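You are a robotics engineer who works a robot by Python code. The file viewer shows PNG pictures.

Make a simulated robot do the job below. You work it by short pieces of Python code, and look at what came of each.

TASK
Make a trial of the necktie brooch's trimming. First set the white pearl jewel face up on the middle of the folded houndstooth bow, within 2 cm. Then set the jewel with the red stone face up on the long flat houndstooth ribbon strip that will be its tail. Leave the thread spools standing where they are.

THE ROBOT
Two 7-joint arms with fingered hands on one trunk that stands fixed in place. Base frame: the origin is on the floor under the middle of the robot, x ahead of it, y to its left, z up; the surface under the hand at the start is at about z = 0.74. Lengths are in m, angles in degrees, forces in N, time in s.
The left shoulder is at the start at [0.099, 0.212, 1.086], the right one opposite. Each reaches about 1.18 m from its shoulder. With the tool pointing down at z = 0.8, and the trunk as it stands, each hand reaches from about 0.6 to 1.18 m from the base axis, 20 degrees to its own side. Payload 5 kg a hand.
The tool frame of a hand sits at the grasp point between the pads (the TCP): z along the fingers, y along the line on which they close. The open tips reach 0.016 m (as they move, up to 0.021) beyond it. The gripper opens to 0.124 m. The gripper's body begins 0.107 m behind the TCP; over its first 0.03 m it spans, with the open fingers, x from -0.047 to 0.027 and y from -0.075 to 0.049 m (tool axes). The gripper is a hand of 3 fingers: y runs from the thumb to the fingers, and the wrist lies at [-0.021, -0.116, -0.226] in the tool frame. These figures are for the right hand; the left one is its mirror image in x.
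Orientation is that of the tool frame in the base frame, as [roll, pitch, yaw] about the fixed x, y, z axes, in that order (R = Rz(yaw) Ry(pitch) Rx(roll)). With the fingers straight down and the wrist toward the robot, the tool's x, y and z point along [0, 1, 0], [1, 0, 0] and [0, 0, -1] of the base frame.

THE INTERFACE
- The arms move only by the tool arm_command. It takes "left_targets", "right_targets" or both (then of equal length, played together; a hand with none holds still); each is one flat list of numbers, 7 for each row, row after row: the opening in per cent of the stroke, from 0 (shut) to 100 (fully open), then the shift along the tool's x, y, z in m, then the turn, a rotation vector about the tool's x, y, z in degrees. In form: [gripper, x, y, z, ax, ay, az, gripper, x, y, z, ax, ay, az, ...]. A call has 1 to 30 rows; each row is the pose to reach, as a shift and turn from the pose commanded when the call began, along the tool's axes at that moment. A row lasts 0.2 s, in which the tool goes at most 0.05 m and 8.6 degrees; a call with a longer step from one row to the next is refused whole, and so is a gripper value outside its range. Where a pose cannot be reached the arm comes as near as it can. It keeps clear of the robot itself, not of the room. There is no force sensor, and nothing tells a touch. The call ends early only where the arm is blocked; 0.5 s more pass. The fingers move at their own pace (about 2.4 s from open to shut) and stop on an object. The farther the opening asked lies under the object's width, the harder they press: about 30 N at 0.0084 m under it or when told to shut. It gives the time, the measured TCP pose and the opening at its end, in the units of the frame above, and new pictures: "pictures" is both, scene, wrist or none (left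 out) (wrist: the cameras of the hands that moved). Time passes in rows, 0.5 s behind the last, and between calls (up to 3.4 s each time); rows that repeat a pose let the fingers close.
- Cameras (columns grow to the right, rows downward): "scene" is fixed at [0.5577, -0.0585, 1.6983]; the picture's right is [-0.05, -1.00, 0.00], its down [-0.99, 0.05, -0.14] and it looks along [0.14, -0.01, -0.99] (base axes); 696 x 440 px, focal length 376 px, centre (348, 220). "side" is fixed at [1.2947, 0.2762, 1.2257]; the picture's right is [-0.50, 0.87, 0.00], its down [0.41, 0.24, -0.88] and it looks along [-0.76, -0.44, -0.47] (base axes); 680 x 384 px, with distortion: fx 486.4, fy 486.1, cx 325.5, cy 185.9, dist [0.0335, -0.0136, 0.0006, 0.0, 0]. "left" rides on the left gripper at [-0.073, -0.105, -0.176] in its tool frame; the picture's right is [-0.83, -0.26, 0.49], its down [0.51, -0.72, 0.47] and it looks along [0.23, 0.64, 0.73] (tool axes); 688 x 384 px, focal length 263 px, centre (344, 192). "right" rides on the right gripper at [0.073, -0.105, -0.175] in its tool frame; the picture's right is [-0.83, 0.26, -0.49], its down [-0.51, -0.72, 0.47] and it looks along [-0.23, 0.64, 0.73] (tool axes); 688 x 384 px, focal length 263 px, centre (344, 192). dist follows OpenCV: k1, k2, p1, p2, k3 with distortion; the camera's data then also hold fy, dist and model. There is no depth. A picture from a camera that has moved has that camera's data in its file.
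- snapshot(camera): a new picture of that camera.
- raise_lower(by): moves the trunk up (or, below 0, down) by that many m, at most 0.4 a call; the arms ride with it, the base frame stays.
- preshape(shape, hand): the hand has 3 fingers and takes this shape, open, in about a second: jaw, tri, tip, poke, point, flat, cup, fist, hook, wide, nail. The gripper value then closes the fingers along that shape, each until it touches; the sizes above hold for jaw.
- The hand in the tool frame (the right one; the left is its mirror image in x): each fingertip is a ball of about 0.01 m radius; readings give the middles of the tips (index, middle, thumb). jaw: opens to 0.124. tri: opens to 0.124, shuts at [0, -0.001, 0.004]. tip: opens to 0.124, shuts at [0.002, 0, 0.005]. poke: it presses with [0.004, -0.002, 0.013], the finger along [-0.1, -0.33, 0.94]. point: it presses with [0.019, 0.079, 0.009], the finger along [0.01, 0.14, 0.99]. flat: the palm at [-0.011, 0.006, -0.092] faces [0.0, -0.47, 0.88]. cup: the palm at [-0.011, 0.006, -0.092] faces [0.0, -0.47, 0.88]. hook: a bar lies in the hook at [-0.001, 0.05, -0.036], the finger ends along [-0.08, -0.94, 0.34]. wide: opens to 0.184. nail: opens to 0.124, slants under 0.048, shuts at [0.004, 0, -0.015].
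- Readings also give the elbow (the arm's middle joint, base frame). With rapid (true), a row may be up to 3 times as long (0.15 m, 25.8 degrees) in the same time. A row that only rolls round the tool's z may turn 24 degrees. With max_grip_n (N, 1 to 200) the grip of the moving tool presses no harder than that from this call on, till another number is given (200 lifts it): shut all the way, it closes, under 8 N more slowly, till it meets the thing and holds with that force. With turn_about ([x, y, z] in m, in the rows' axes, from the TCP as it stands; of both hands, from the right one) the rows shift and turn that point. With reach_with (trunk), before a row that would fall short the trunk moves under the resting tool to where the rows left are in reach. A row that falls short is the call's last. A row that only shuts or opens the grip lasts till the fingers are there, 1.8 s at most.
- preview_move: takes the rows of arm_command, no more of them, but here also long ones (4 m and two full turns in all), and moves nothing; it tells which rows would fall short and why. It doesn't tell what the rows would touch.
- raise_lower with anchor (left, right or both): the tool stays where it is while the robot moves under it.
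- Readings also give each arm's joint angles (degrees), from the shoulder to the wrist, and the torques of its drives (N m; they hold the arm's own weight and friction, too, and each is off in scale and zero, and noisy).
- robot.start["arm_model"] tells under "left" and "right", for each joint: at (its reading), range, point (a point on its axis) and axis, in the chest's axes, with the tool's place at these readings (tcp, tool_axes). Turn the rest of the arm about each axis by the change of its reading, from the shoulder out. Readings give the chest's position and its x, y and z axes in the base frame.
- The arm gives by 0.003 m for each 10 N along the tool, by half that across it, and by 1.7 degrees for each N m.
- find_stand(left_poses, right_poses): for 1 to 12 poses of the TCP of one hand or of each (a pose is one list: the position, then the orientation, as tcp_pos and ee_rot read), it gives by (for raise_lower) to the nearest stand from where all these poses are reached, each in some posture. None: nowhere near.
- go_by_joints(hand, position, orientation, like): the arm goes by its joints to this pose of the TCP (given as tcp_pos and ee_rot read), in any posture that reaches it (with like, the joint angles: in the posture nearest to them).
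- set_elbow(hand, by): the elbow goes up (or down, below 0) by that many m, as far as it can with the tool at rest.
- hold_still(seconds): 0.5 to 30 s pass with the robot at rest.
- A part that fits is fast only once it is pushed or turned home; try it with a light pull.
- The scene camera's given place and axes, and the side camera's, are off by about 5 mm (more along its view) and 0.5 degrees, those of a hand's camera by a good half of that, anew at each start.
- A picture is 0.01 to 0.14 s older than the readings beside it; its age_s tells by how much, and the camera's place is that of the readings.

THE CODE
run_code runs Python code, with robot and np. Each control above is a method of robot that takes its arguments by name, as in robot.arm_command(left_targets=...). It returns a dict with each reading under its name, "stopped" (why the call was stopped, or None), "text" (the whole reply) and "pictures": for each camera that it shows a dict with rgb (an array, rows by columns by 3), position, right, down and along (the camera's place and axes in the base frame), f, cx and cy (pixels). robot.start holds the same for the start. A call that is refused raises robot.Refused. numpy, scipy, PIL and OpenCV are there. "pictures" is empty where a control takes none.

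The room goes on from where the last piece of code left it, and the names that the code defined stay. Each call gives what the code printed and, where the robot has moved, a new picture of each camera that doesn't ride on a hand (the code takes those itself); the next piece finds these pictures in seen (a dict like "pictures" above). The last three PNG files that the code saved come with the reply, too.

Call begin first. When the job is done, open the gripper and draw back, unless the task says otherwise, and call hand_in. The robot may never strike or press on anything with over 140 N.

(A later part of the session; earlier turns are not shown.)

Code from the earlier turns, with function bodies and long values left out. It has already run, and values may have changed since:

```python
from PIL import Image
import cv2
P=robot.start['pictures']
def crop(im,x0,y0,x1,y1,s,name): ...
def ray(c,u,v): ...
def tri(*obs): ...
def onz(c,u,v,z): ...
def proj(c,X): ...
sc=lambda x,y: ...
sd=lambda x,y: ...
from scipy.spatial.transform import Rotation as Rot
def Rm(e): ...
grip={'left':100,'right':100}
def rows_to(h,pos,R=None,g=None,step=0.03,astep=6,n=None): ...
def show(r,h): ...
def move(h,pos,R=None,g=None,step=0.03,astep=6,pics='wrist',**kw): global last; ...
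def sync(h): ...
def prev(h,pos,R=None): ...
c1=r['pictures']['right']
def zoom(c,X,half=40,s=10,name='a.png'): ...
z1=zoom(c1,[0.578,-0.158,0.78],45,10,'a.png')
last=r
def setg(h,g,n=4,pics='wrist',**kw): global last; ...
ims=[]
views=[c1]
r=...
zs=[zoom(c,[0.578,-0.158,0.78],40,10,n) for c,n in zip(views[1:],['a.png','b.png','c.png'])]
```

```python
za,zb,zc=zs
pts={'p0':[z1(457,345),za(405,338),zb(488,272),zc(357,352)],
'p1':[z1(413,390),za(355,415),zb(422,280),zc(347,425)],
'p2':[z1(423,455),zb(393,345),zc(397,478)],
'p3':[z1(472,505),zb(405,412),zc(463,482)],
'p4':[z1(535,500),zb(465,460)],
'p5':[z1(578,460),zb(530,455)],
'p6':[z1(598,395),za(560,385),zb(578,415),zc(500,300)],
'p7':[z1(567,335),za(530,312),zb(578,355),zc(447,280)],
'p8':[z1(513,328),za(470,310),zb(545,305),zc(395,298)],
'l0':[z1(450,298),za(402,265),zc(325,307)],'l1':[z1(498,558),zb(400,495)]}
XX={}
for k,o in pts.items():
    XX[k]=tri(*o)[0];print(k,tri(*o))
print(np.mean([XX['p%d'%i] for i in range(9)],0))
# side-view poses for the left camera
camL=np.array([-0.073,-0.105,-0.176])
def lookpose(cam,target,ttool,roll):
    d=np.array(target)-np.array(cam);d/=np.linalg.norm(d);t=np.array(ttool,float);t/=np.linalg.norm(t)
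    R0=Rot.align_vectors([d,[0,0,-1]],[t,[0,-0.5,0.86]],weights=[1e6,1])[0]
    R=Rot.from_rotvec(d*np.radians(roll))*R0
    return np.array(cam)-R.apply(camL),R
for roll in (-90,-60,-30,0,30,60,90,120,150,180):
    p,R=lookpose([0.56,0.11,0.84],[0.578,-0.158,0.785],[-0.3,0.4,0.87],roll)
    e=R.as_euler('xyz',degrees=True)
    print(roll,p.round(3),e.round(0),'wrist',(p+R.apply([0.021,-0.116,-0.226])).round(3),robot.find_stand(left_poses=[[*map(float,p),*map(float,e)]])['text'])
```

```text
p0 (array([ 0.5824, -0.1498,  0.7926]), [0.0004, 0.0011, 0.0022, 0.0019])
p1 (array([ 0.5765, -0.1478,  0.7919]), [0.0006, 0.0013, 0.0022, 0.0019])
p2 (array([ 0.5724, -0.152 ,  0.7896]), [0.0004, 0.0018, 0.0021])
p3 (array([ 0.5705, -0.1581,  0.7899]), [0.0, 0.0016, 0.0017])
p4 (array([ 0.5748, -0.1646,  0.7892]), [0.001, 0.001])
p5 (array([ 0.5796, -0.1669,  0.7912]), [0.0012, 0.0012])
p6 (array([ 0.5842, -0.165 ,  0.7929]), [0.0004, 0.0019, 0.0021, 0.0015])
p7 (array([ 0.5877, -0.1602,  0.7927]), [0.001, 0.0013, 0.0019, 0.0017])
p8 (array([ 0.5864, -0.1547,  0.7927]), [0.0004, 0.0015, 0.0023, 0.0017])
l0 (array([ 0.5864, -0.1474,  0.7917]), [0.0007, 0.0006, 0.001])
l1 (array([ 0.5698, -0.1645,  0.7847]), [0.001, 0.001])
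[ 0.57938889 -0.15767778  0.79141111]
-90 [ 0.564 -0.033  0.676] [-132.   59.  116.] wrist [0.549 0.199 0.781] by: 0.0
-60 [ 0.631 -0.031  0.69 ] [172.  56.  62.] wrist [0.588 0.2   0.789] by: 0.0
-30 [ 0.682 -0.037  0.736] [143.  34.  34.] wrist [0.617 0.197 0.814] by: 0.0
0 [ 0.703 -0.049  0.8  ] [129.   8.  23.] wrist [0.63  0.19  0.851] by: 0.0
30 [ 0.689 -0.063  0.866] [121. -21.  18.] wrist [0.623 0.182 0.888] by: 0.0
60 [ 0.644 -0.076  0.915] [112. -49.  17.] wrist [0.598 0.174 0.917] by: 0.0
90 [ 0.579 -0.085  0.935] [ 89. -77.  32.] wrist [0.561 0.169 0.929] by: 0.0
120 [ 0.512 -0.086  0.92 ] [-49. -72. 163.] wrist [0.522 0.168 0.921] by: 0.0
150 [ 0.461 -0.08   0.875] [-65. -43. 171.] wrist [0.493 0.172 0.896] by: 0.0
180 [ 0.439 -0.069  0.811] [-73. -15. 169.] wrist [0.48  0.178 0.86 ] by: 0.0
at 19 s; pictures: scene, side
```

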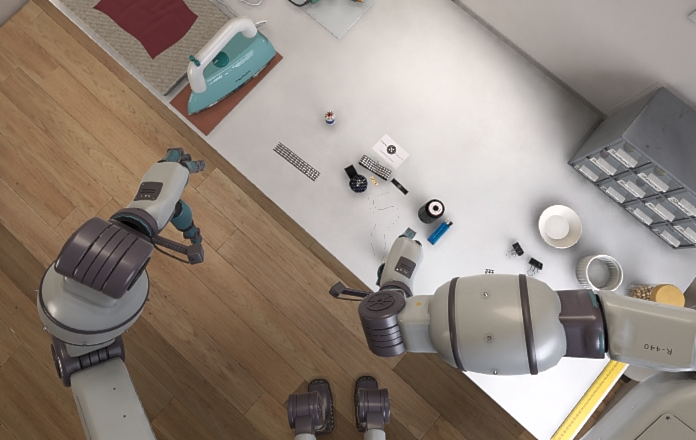

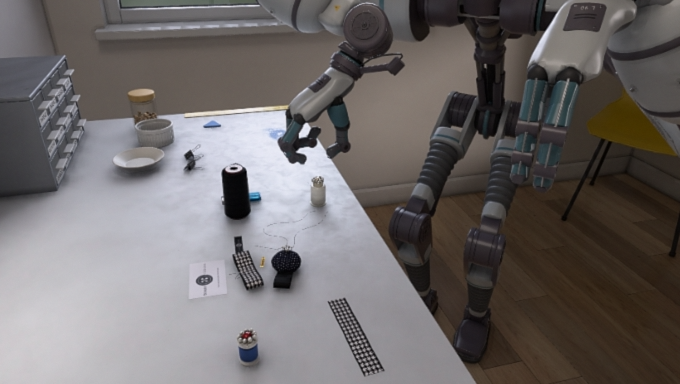

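```python
move('right',[0.58,-0.16,0.85],[180,0,90],pics='none')
last=robot.preshape(shape='fist',hand='left');print(last['left_fingertips'],last['left_width'])
pL,RL=lookpose([0.56,0.13,0.85],[0.578,-0.158,0.785],[-0.3,0.4,0.87],25)
print(pL,RL.as_euler('xyz',degrees=True))
prev('left',pL+[0,0.08,0.08],RL)
```

```text
t 21.0 stopped None right [0.5816, -0.1576, 0.8508] [-179.8, -0.1, 90.0] w 0.0403 tips [[0.0036, 0.0297, -0.0143], [-0.0137, -0.0037, -0.0568], [0.003, -0.0316, -0.0161]] q [-20.7, 126.1, 51.1, 142.2, 53.4, -67.7, 96.6] elb [0.3666, -0.582, 1.2337]
[[-0.008, -0.0075, -0.0649], [0.0139, -0.009, -0.0664], [-0.0267, 0.0251, -0.0229]] 0.0
[ 0.69317391 -0.04162827  0.86176636] [123.2804427  -16.08078806  18.29104061]
every row is in reach
left fingertips at the last pose, as now bent (base frame): [[0.659, 0.089, 0.97], [0.679, 0.098, 0.975], [0.658, 0.032, 0.968]]
at 23 s; pictures: scene, side
```

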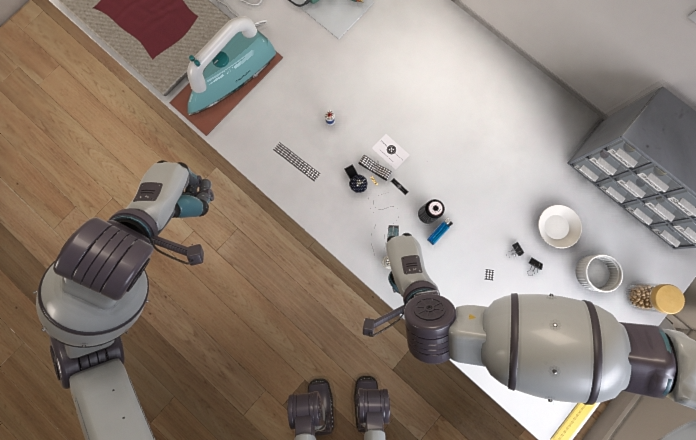

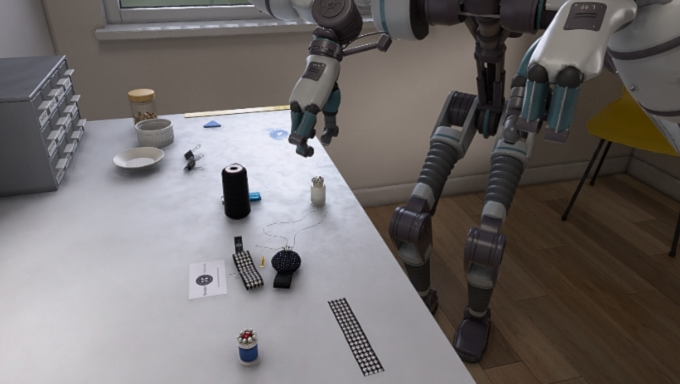

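```python
r=move('left',pL+[0,0.08,0.08],RL)
Image.fromarray(r['pictures']['left']['rgb']).resize((1376,768)).save('a.png')
```

```text
t 26.5 stopped None left [0.6915, 0.0378, 0.9444] [123.1, -16.3, 18.6] w 0.0 tips [[-0.0076, -0.0058, -0.0691], [0.0137, -0.0093, -0.0693], [-0.0268, 0.0204, -0.023]] q [61.5, 33.5, -15.7, 117.1, 104.2, -48.0, -58.9] elb [0.3044, 0.4683, 0.7352]
at 26 s; pictures: scene, side, a.png
```

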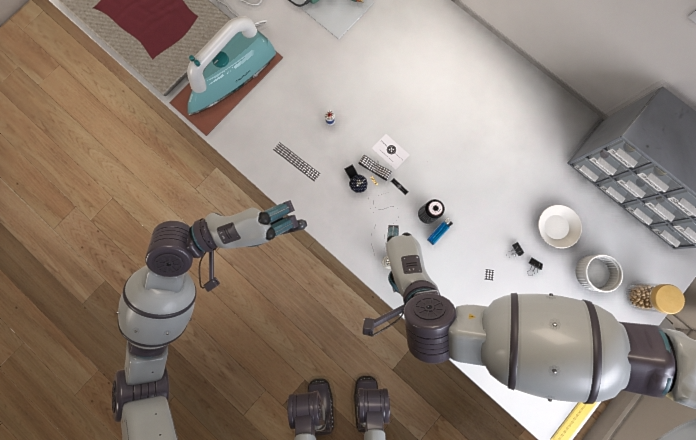

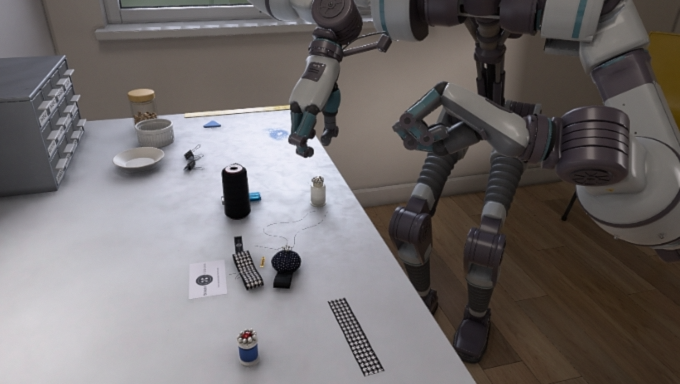

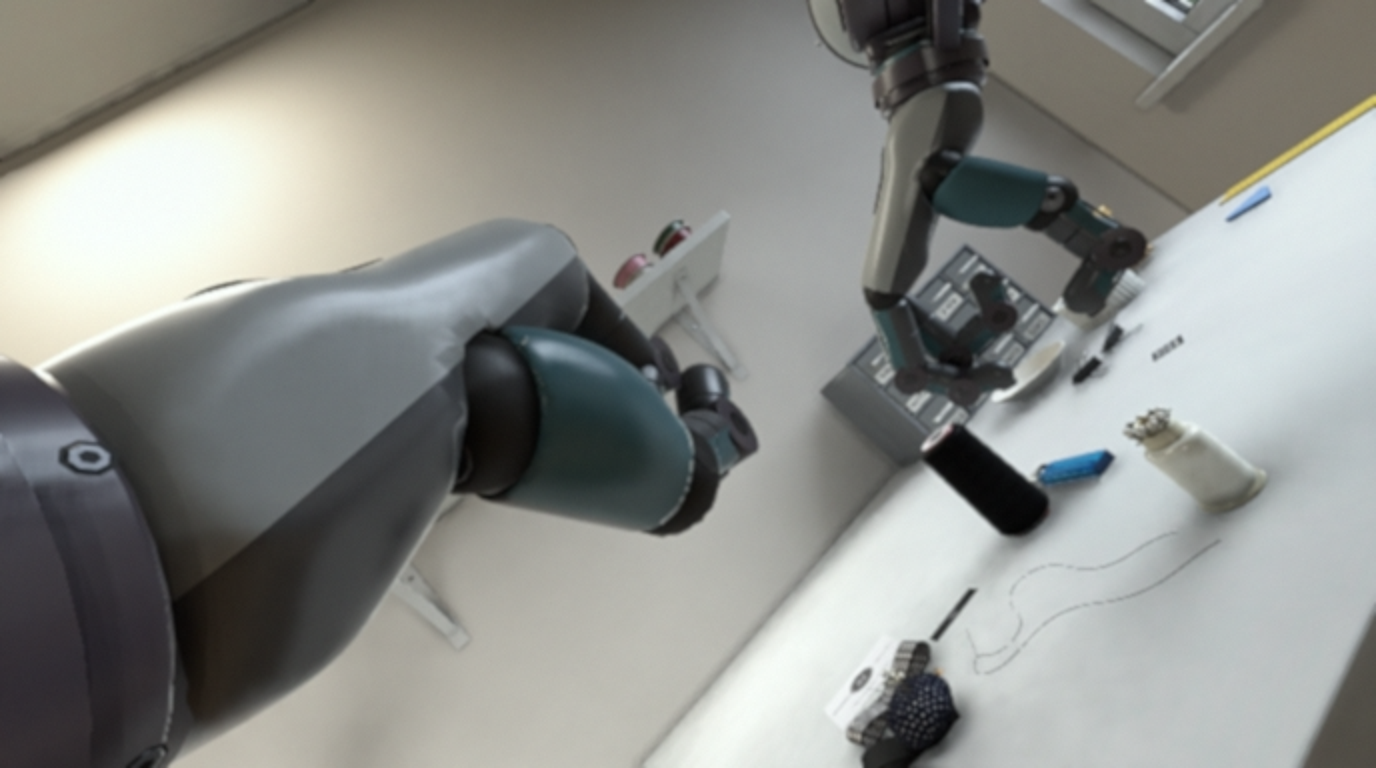

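```python
def rect(c,X,half=0.04,N=900,name='a.png',marks=(),up=(0,0,1),grid=True,ret=False):
    X=np.array(X,float);d=X-c['position'];d/=np.linalg.norm(d)
    rt=np.cross(d,up);rt/=np.linalg.norm(rt);dn=np.cross(d,rt)
    s=(np.arange(N)+.5-N/2)*2*half/N
    Q=X+s[None,:,None]*rt+s[:,None,None]*dn
    uv=proj(c,Q.reshape(-1,3)).reshape(2,N,N).astype(np.float32)
    im=cv2.remap(c['rgb'],uv[0],uv[1],cv2.INTER_LANCZOS4)
    def topx(M):
        v=np.array(M,float)-c['position'];v=c['position']+v*((X-c['position'])@d)/(v@d)-X
        return np.array([v@rt,v@dn])*N/2/half+N/2
    for M in marks:
        p=topx(M[:3]);col=(255,0,0)
        cv2.drawMarker(im,tuple(int(a) for a in p),col,cv2.MARKER_CROSS,10,1)
        if len(M)>3:cv2.circle(im,tuple(int(a) for a in p),int(M[3]*N/2/half*np.linalg.norm(X-c['position'])/np.linalg.norm(np.array(M[:3])-c['position'])),col,1)
    if name:Image.fromarray(im).save(name)
    def back(x,y):
        q=X+(x-N/2)*2*half/N*rt+(y-N/2)*2*half/N*dn;u,v=proj(c,q);return (c,u,v)
    return (back,im) if ret else back
def tipsW(r,h):
    R=Rm(r[h+'_ee_rot']);return np.array(r[h+'_tcp_pos'])+R.apply(r[h+'_fingertips'])
pL,RL=lookpose([0.565,0.075,0.83],[0.578,-0.158,0.785],[-0.42,0.35,0.85],25)
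print(pL)
move('left',pL,RL,step=0.02,pics='none')
r=robot.snapshot(camera='left');cl=r['pictures']['left']
Image.fromarray(cl['rgb']).resize((1376,768)).save('a.png')
T=tipsW(last,'right');print(T)
bl=rect(cl,[0.579,-0.158,0.81],0.08,1000,'b.png',marks=[[*T[0],0.01],[*T[2],0.01],[0.5794,-0.1577,0.7914]])
bl2=rect(cl,[0.579,-0.158,0.775],0.045,900,'c.png')
```

```text
[ 0.71928063 -0.07720092  0.8490359 ]
t 28.5 stopped None left [0.7188, -0.0779, 0.8506] [119.4, -11.3, 26.5] w 0.0 tips [[-0.0076, -0.0058, -0.0691], [0.0137, -0.0093, -0.0693], [-0.0268, 0.0204, -0.023]] q [56.6, 21.9, -25.3, 112.6, 89.6, -35.1, -59.2] elb [0.2884, 0.3759, 0.6745]
[[ 0.61164309 -0.15420544  0.86486062]
 [ 0.57822642 -0.17147916  0.9073582 ]
 [ 0.55034399 -0.15449114  0.8667655 ]]
at 28 s; pictures: scene, side, a.png, b.png, c.png
```

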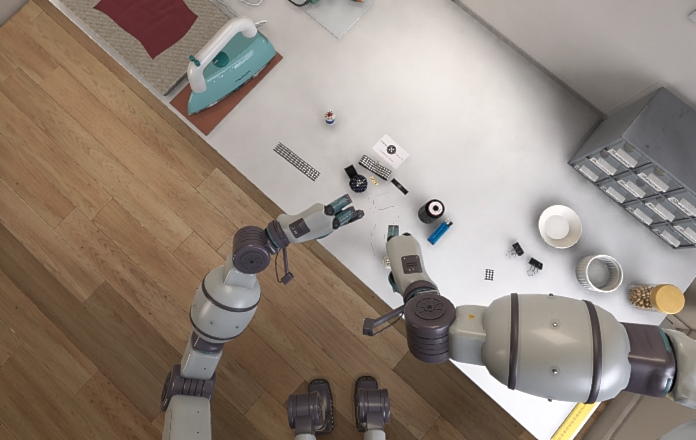

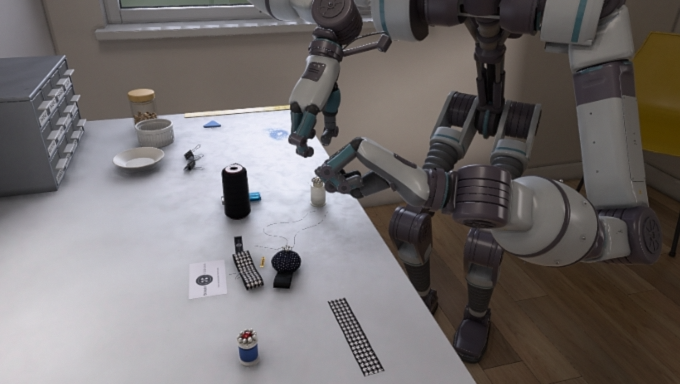

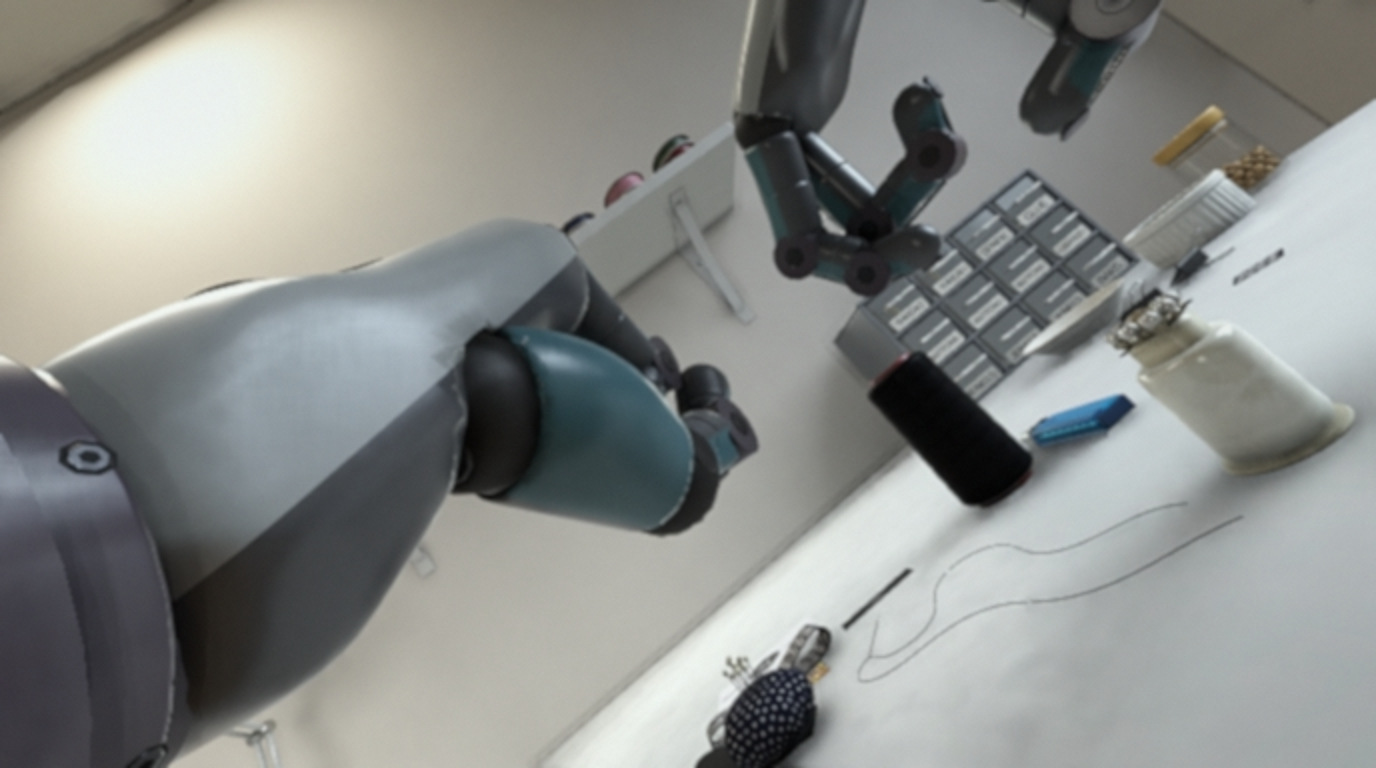

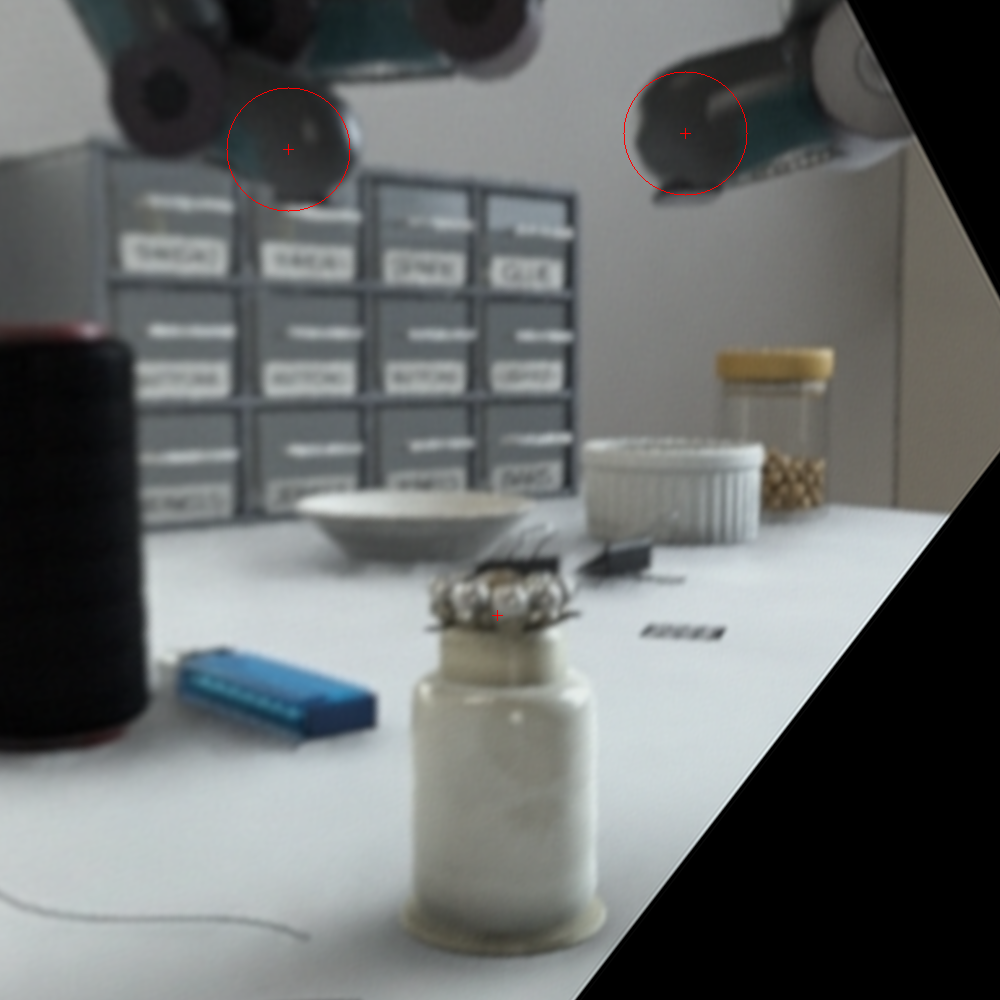

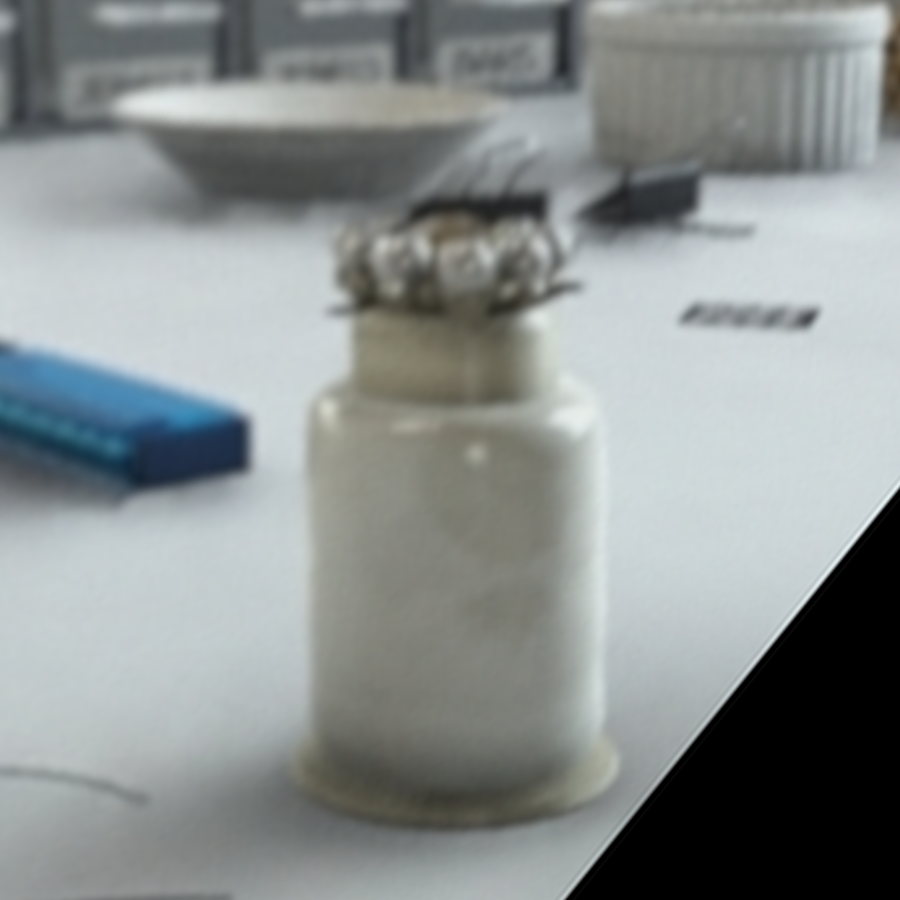

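```python
def look(X,half=0.05,extra=(),hands=('left','right')):
    global cl,cr,bl,br
    T=tipsW(last,'right');print('tips',T[0].round(4),T[2].round(4),'mid',((T[0]+T[2])/2).round(4))
    m=[[*T[0],0.01],[*T[2],0.01],(T[0]+T[2])/2,*extra]
    if 'left' in hands:
        cl=robot.snapshot(camera='left')['pictures']['left'];bl=rect(cl,X,half,1000,'a.png',marks=m)
    cr=robot.snapshot(camera='right')['pictures']['right'];br=rect(cr,X,half,1000,'b.png',marks=m)
J1=np.array([0.580,-0.1577,0.7927])
move('right',[0.581,-0.161,0.80],[180,0,90],step=0.01,pics='none')
look(J1,extra=[J1])
```

```text
t 30.2 stopped None right [0.5812, -0.1603, 0.7998] [-179.8, -0.2, 89.7] w 0.0403 tips [[0.0036, 0.0297, -0.0143], [-0.0137, -0.0037, -0.0568], [0.0039, -0.0311, -0.0161]] q [-26.1, 127.2, 48.6, 141.4, 45.4, -66.9, 100.6] elb [0.386, -0.5763, 1.2099]
tips [ 0.611  -0.1569  0.814 ] [ 0.5502 -0.1563  0.816 ] mid [ 0.5806 -0.1566  0.815 ]
at 30 s; pictures: scene, side, a.png, b.png
```

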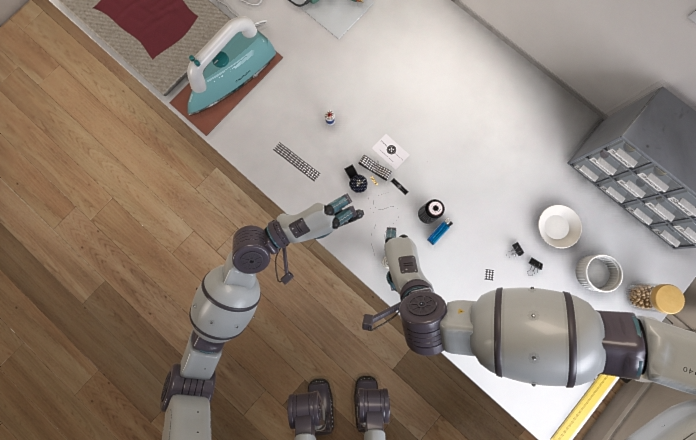

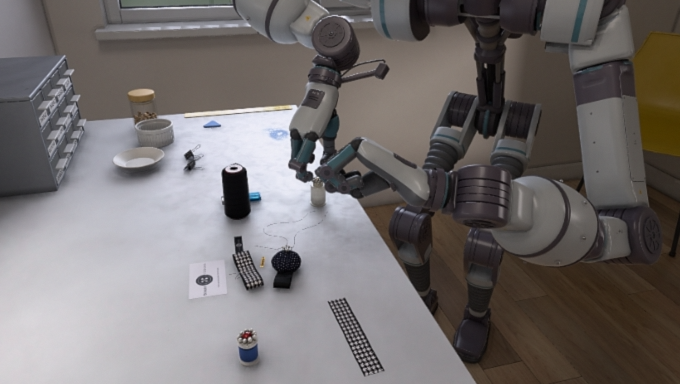

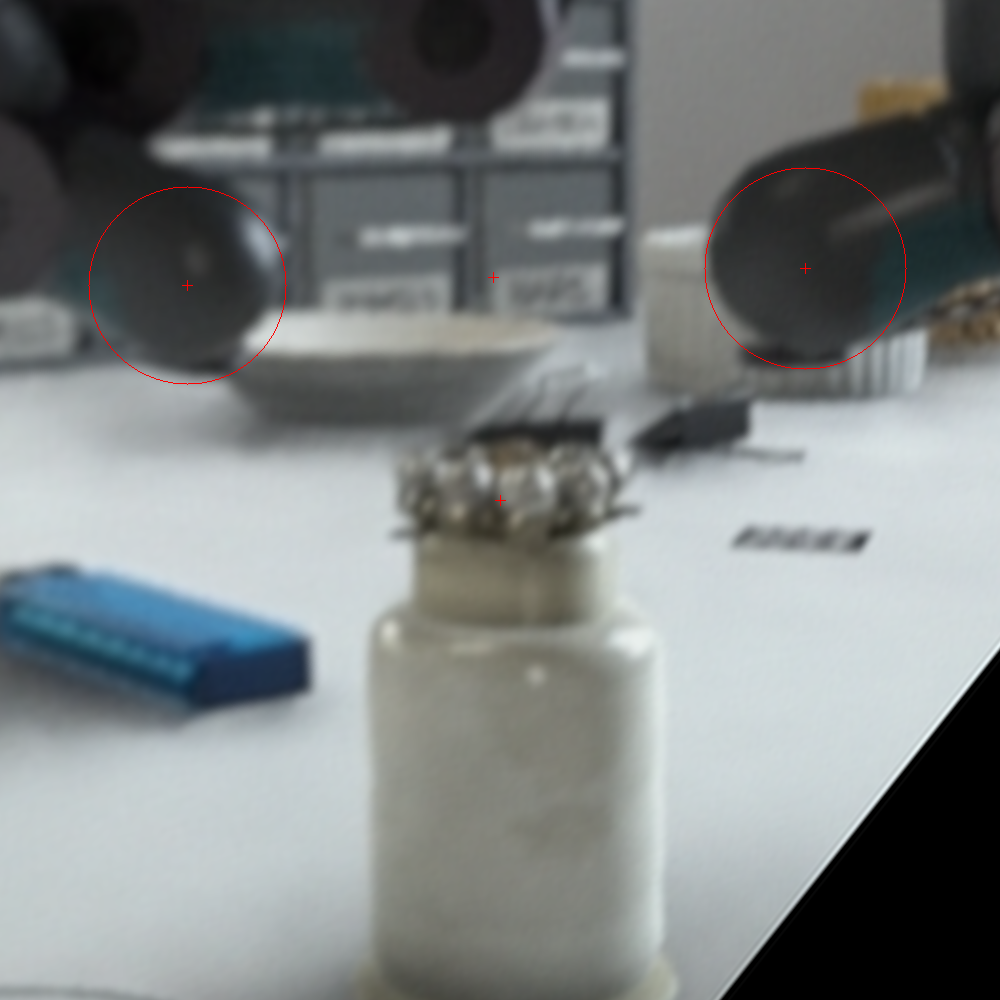

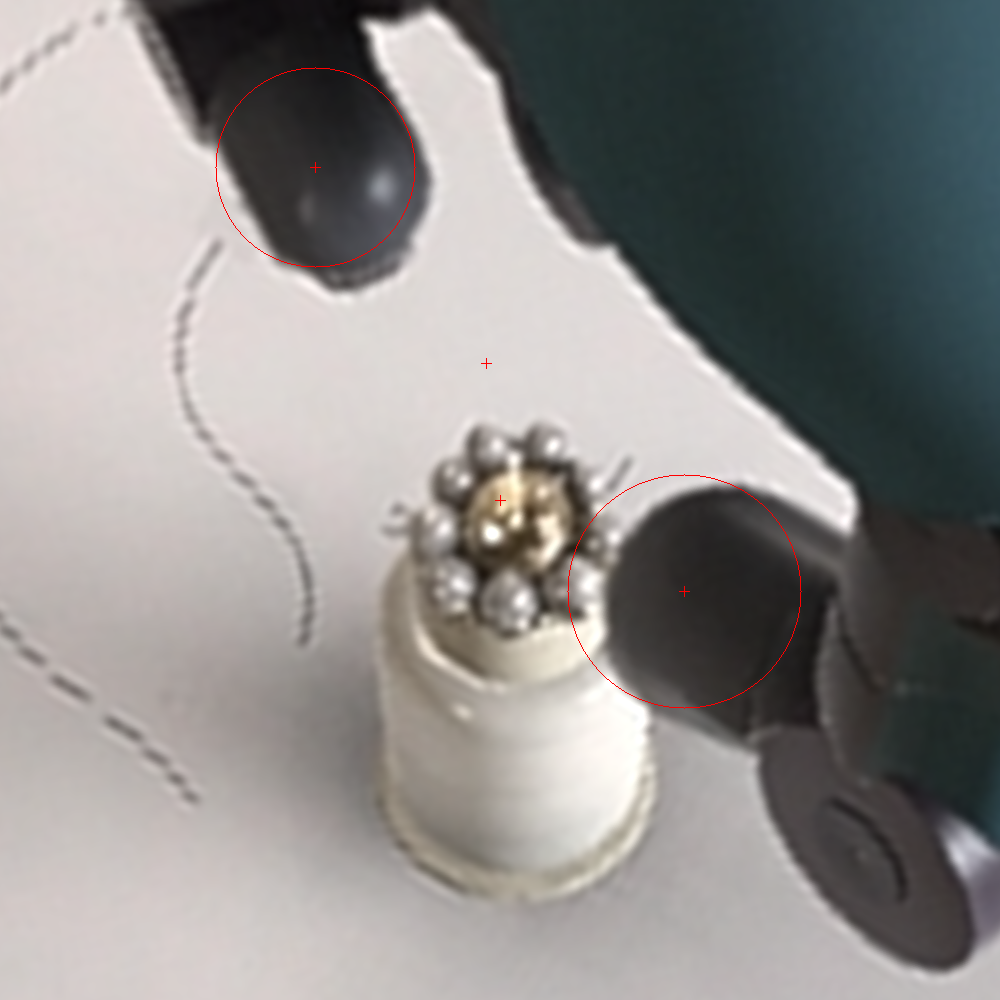

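```python
J1=np.array([0.579,-0.156,0.7934])
move('right',[0.5795,-0.160,0.7825],[180,0,90],step=0.006,pics='none')
last=robot.hold_still(seconds=0.5)
look(J1,extra=[J1])
```

```text
t 31.3 stopped None right [0.58, -0.1595, 0.7814] [-179.8, -0.2, 89.7] w 0.0403 tips [[0.0036, 0.0297, -0.0143], [-0.0137, -0.0037, -0.0568], [0.0039, -0.0311, -0.0161]] q [-28.1, 127.8, 47.9, 141.1, 42.7, -66.9, 102.2] elb [0.3931, -0.5761, 1.1996]
tips [ 0.6093 -0.1563  0.7958] [ 0.5481 -0.157   0.7974] mid [ 0.5787 -0.1566  0.7966]
at 32 s; pictures: scene, side, a.png, b.png
```

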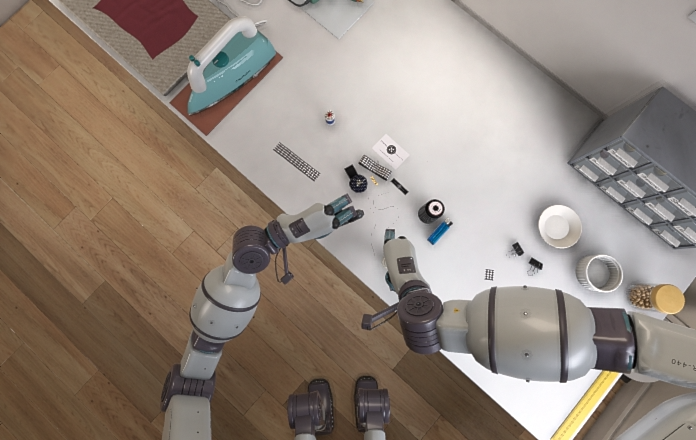

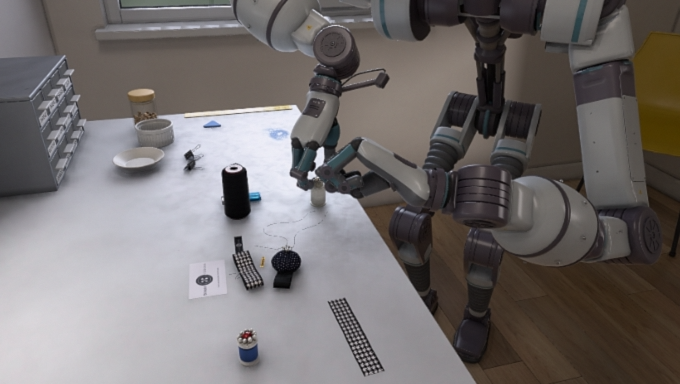

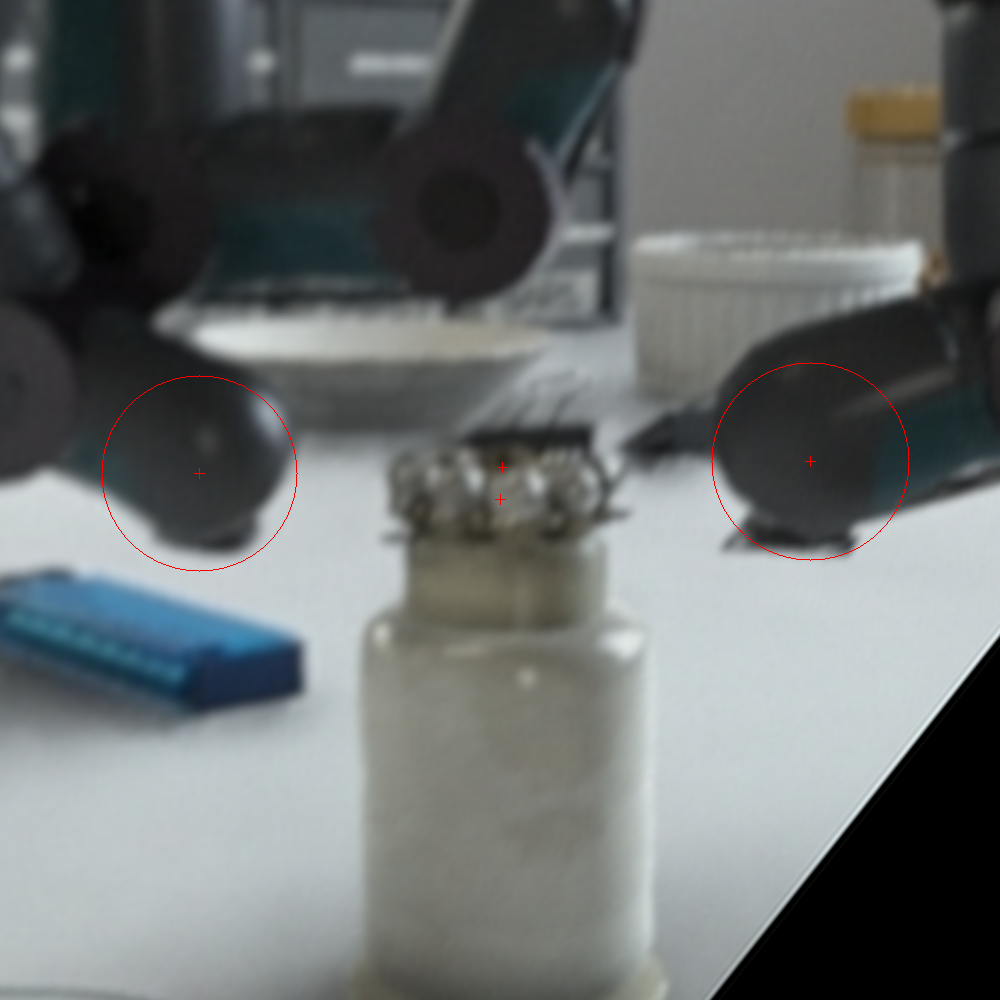

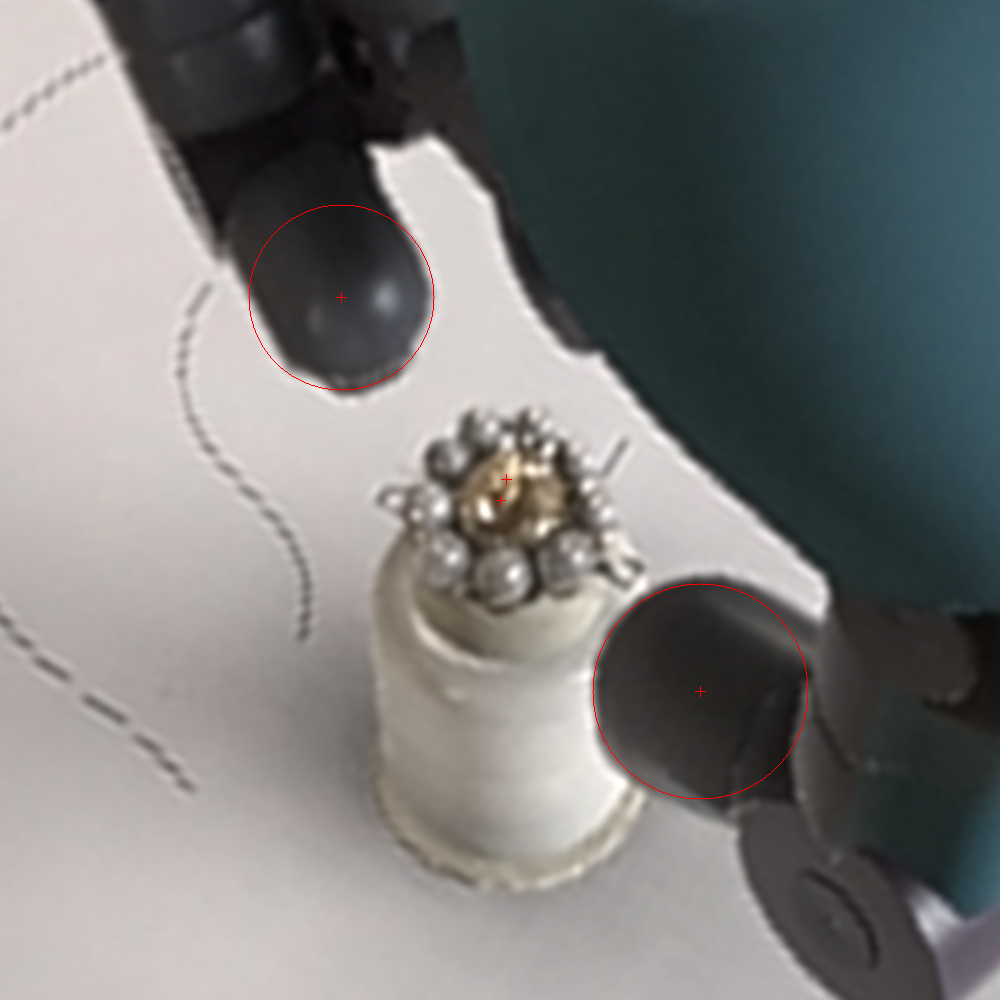

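```python
move('right',[0.5795,-0.160,0.781],[180,0,90],step=0.006,pics='none')
setg('right',0,8,pics='none',max_grip_n=4)
look(J1,extra=[J1])
```

```text
t 32.3 stopped None right [0.5801, -0.1594, 0.7815] [-179.8, -0.3, 89.7] w 0.0403 tips [[0.0036, 0.0297, -0.0143], [-0.0137, -0.0037, -0.0568], [0.0026, -0.0315, -0.0158]] q [-28.2, 127.8, 47.8, 141.2, 42.4, -66.9, 102.3] elb [0.3965, -0.5739, 1.2001]
t 34.8 stopped None right [0.5804, -0.1592, 0.7816] [-179.8, -0.3, 89.7] w 0.0149 tips [[0.0055, 0.0157, -0.0142], [-0.0126, -0.0045, -0.0656], [0.0025, -0.0221, -0.0168]] q [-28.2, 127.8, 47.8, 141.2, 42.6, -66.9, 102.2] elb [0.3946, -0.5745, 1.1975]
tips [ 0.5962 -0.1539  0.7958] [ 0.5584 -0.1567  0.7985] mid [ 0.5773 -0.1553  0.7971]
at 35 s; pictures: scene, side, a.png, b.png
```

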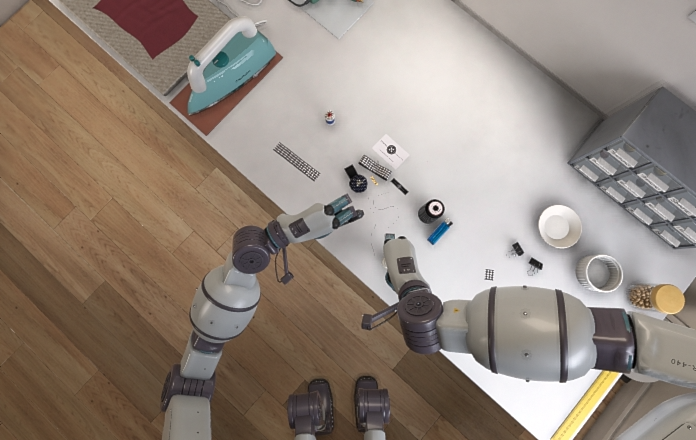

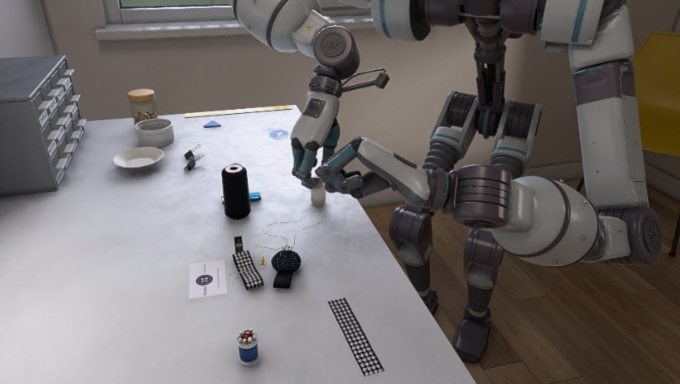

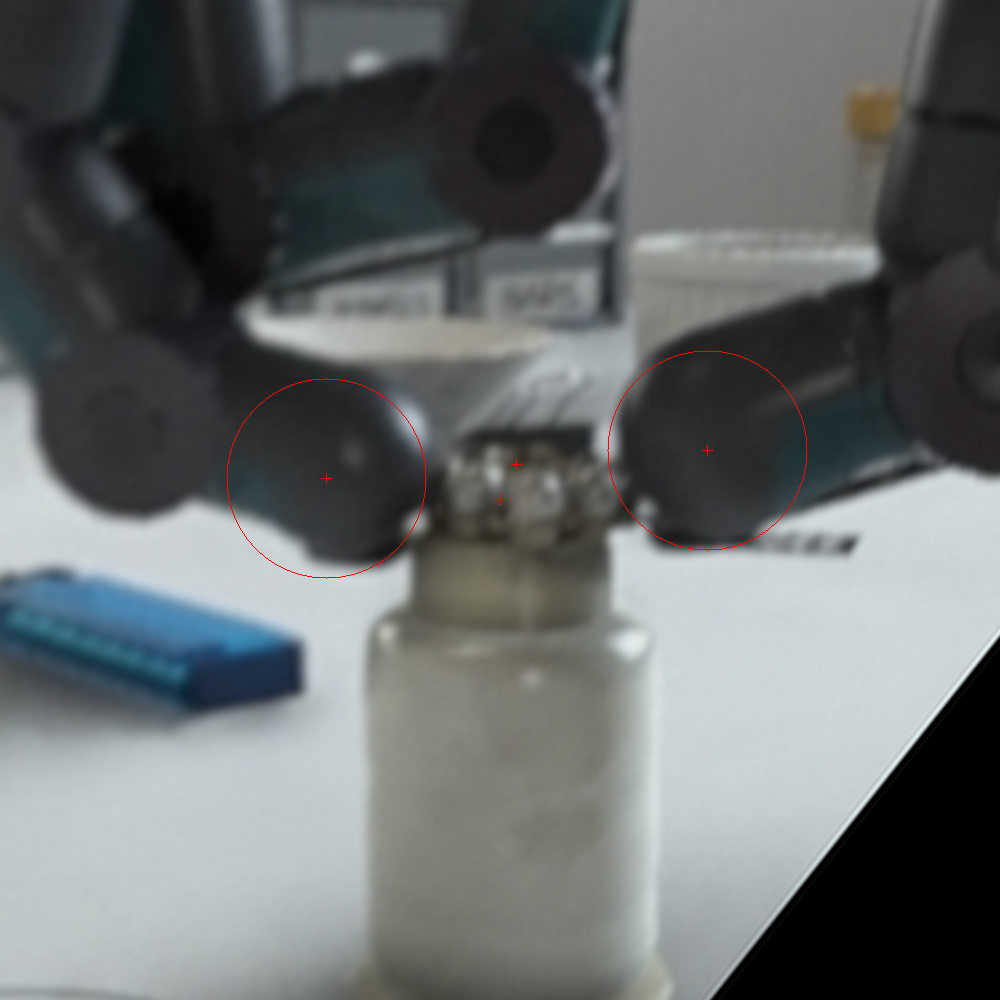

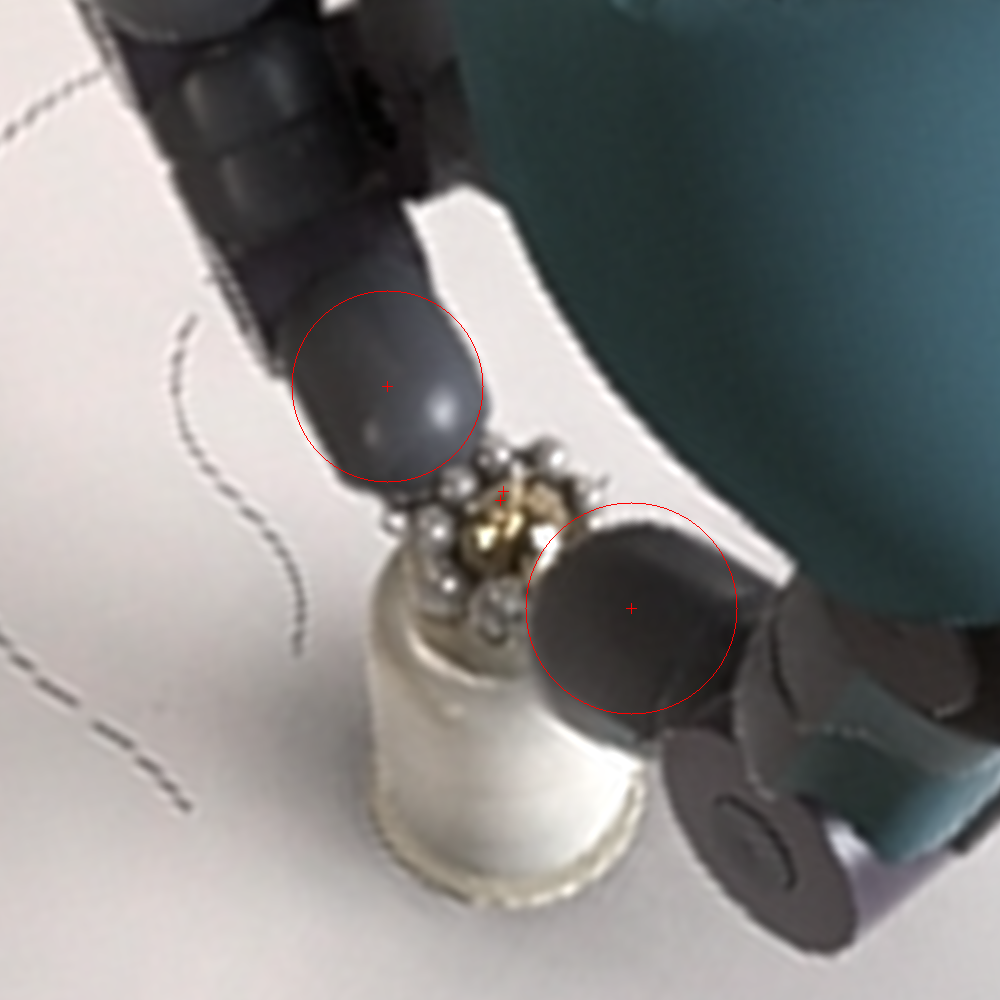

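```python
move('right',[0.5795,-0.160,0.791],[180,0,90],step=0.003,pics='none')
look(J1,extra=[J1])
```

```text
t 36.0 stopped None right [0.58, -0.1584, 0.791] [-179.9, -0.3, 89.7] w 0.0136 tips [[0.0056, 0.0152, -0.014], [-0.0138, -0.0042, -0.0656], [0.0025, -0.0216, -0.0148]] q [-27.0, 127.5, 48.1, 141.5, 44.0, -67.0, 101.6] elb [0.3898, -0.5767, 1.2051]
tips [ 0.5953 -0.153   0.805 ] [ 0.5584 -0.1559  0.8059] mid [ 0.5768 -0.1544  0.8054]
at 36 s; pictures: scene, side, a.png, b.png
```

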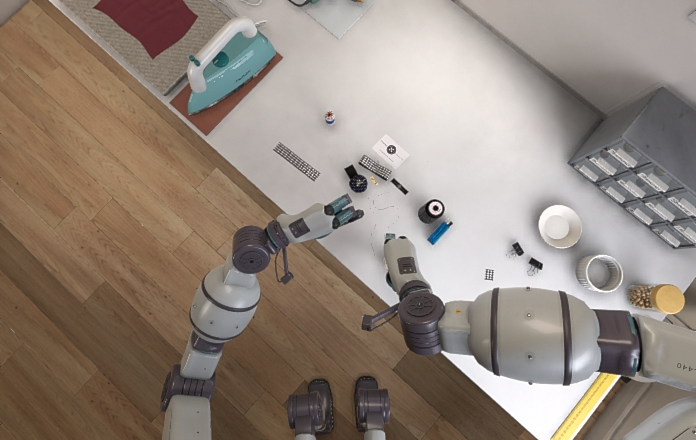

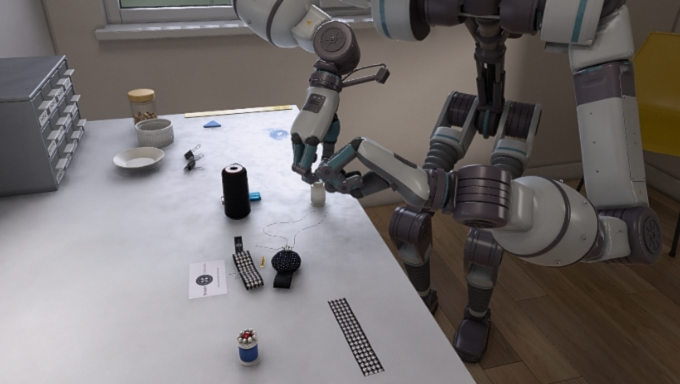

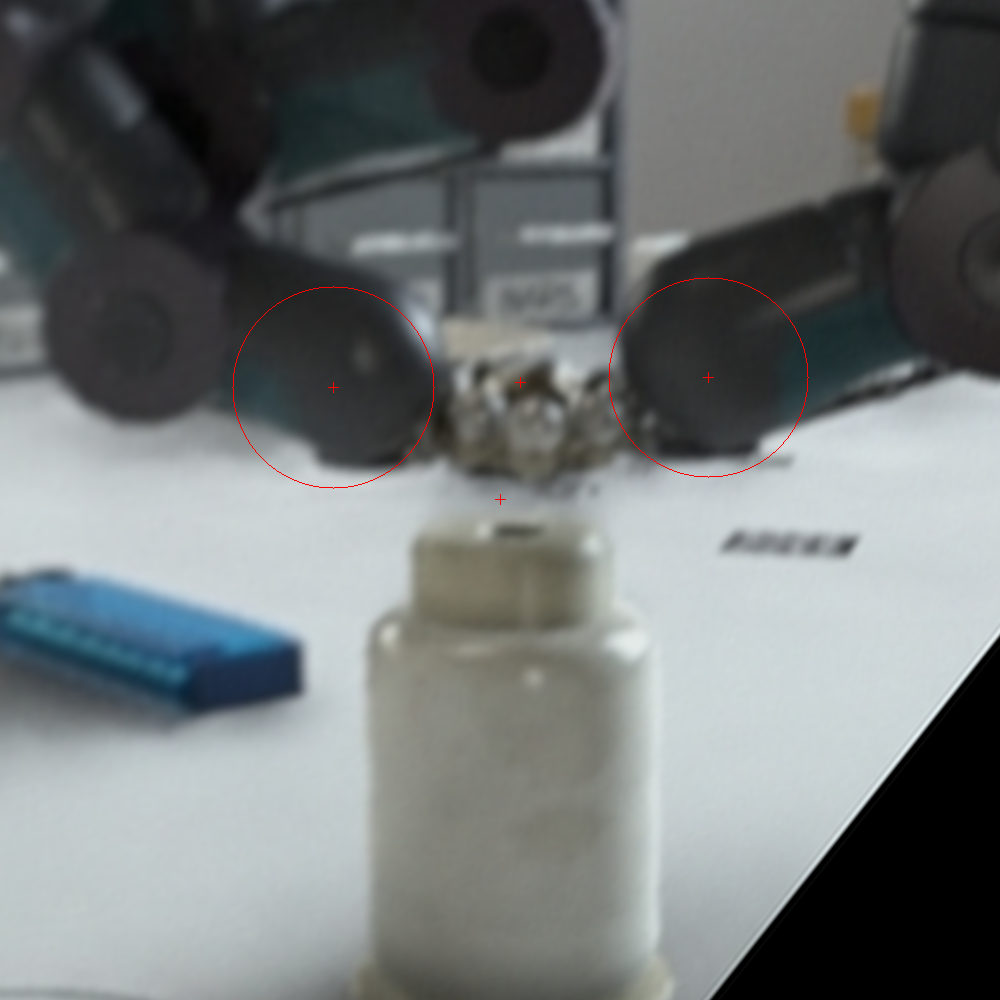

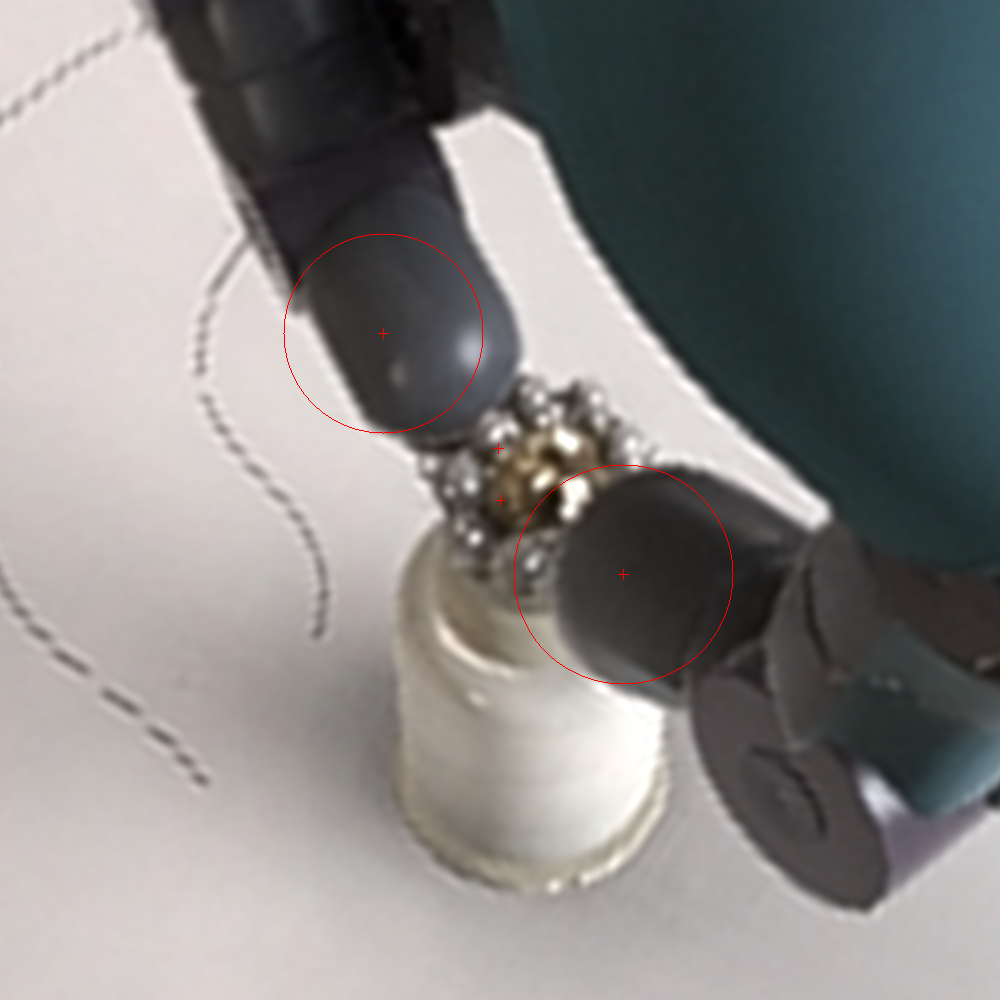

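```python
cr0=cr
last=robot.hold_still(seconds=4);show(last,'right')
look(J1,extra=[J1])
def pair(cs,box=(290,205,380,295),s=7,name='c.png'):
    x0,y0,x1,y1=box
    im=np.hstack([c['rgb'][y0:y1,x0:x1] for c in cs]);Image.fromarray(im).resize((im.shape[1]*s,im.shape[0]*s),Image.LANCZOS).save(name)
pair([cr0,cr])
```

```text
t 40.0 stopped None right [0.5801, -0.1584, 0.7908] [-179.9, -0.3, 89.7] w 0.0136 tips [[0.0056, 0.0152, -0.014], [-0.0129, -0.0052, -0.0651], [0.0025, -0.0216, -0.0148]] q [-27.0, 127.5, 48.1, 141.5, 44.0, -67.0, 101.6] elb [0.3898, -0.5767, 1.2051]
tips [ 0.5954 -0.153   0.8048] [ 0.5585 -0.1559  0.8057] mid [ 0.5769 -0.1544  0.8052]
at 40 s; pictures: scene, side, a.png, b.png, c.png
```

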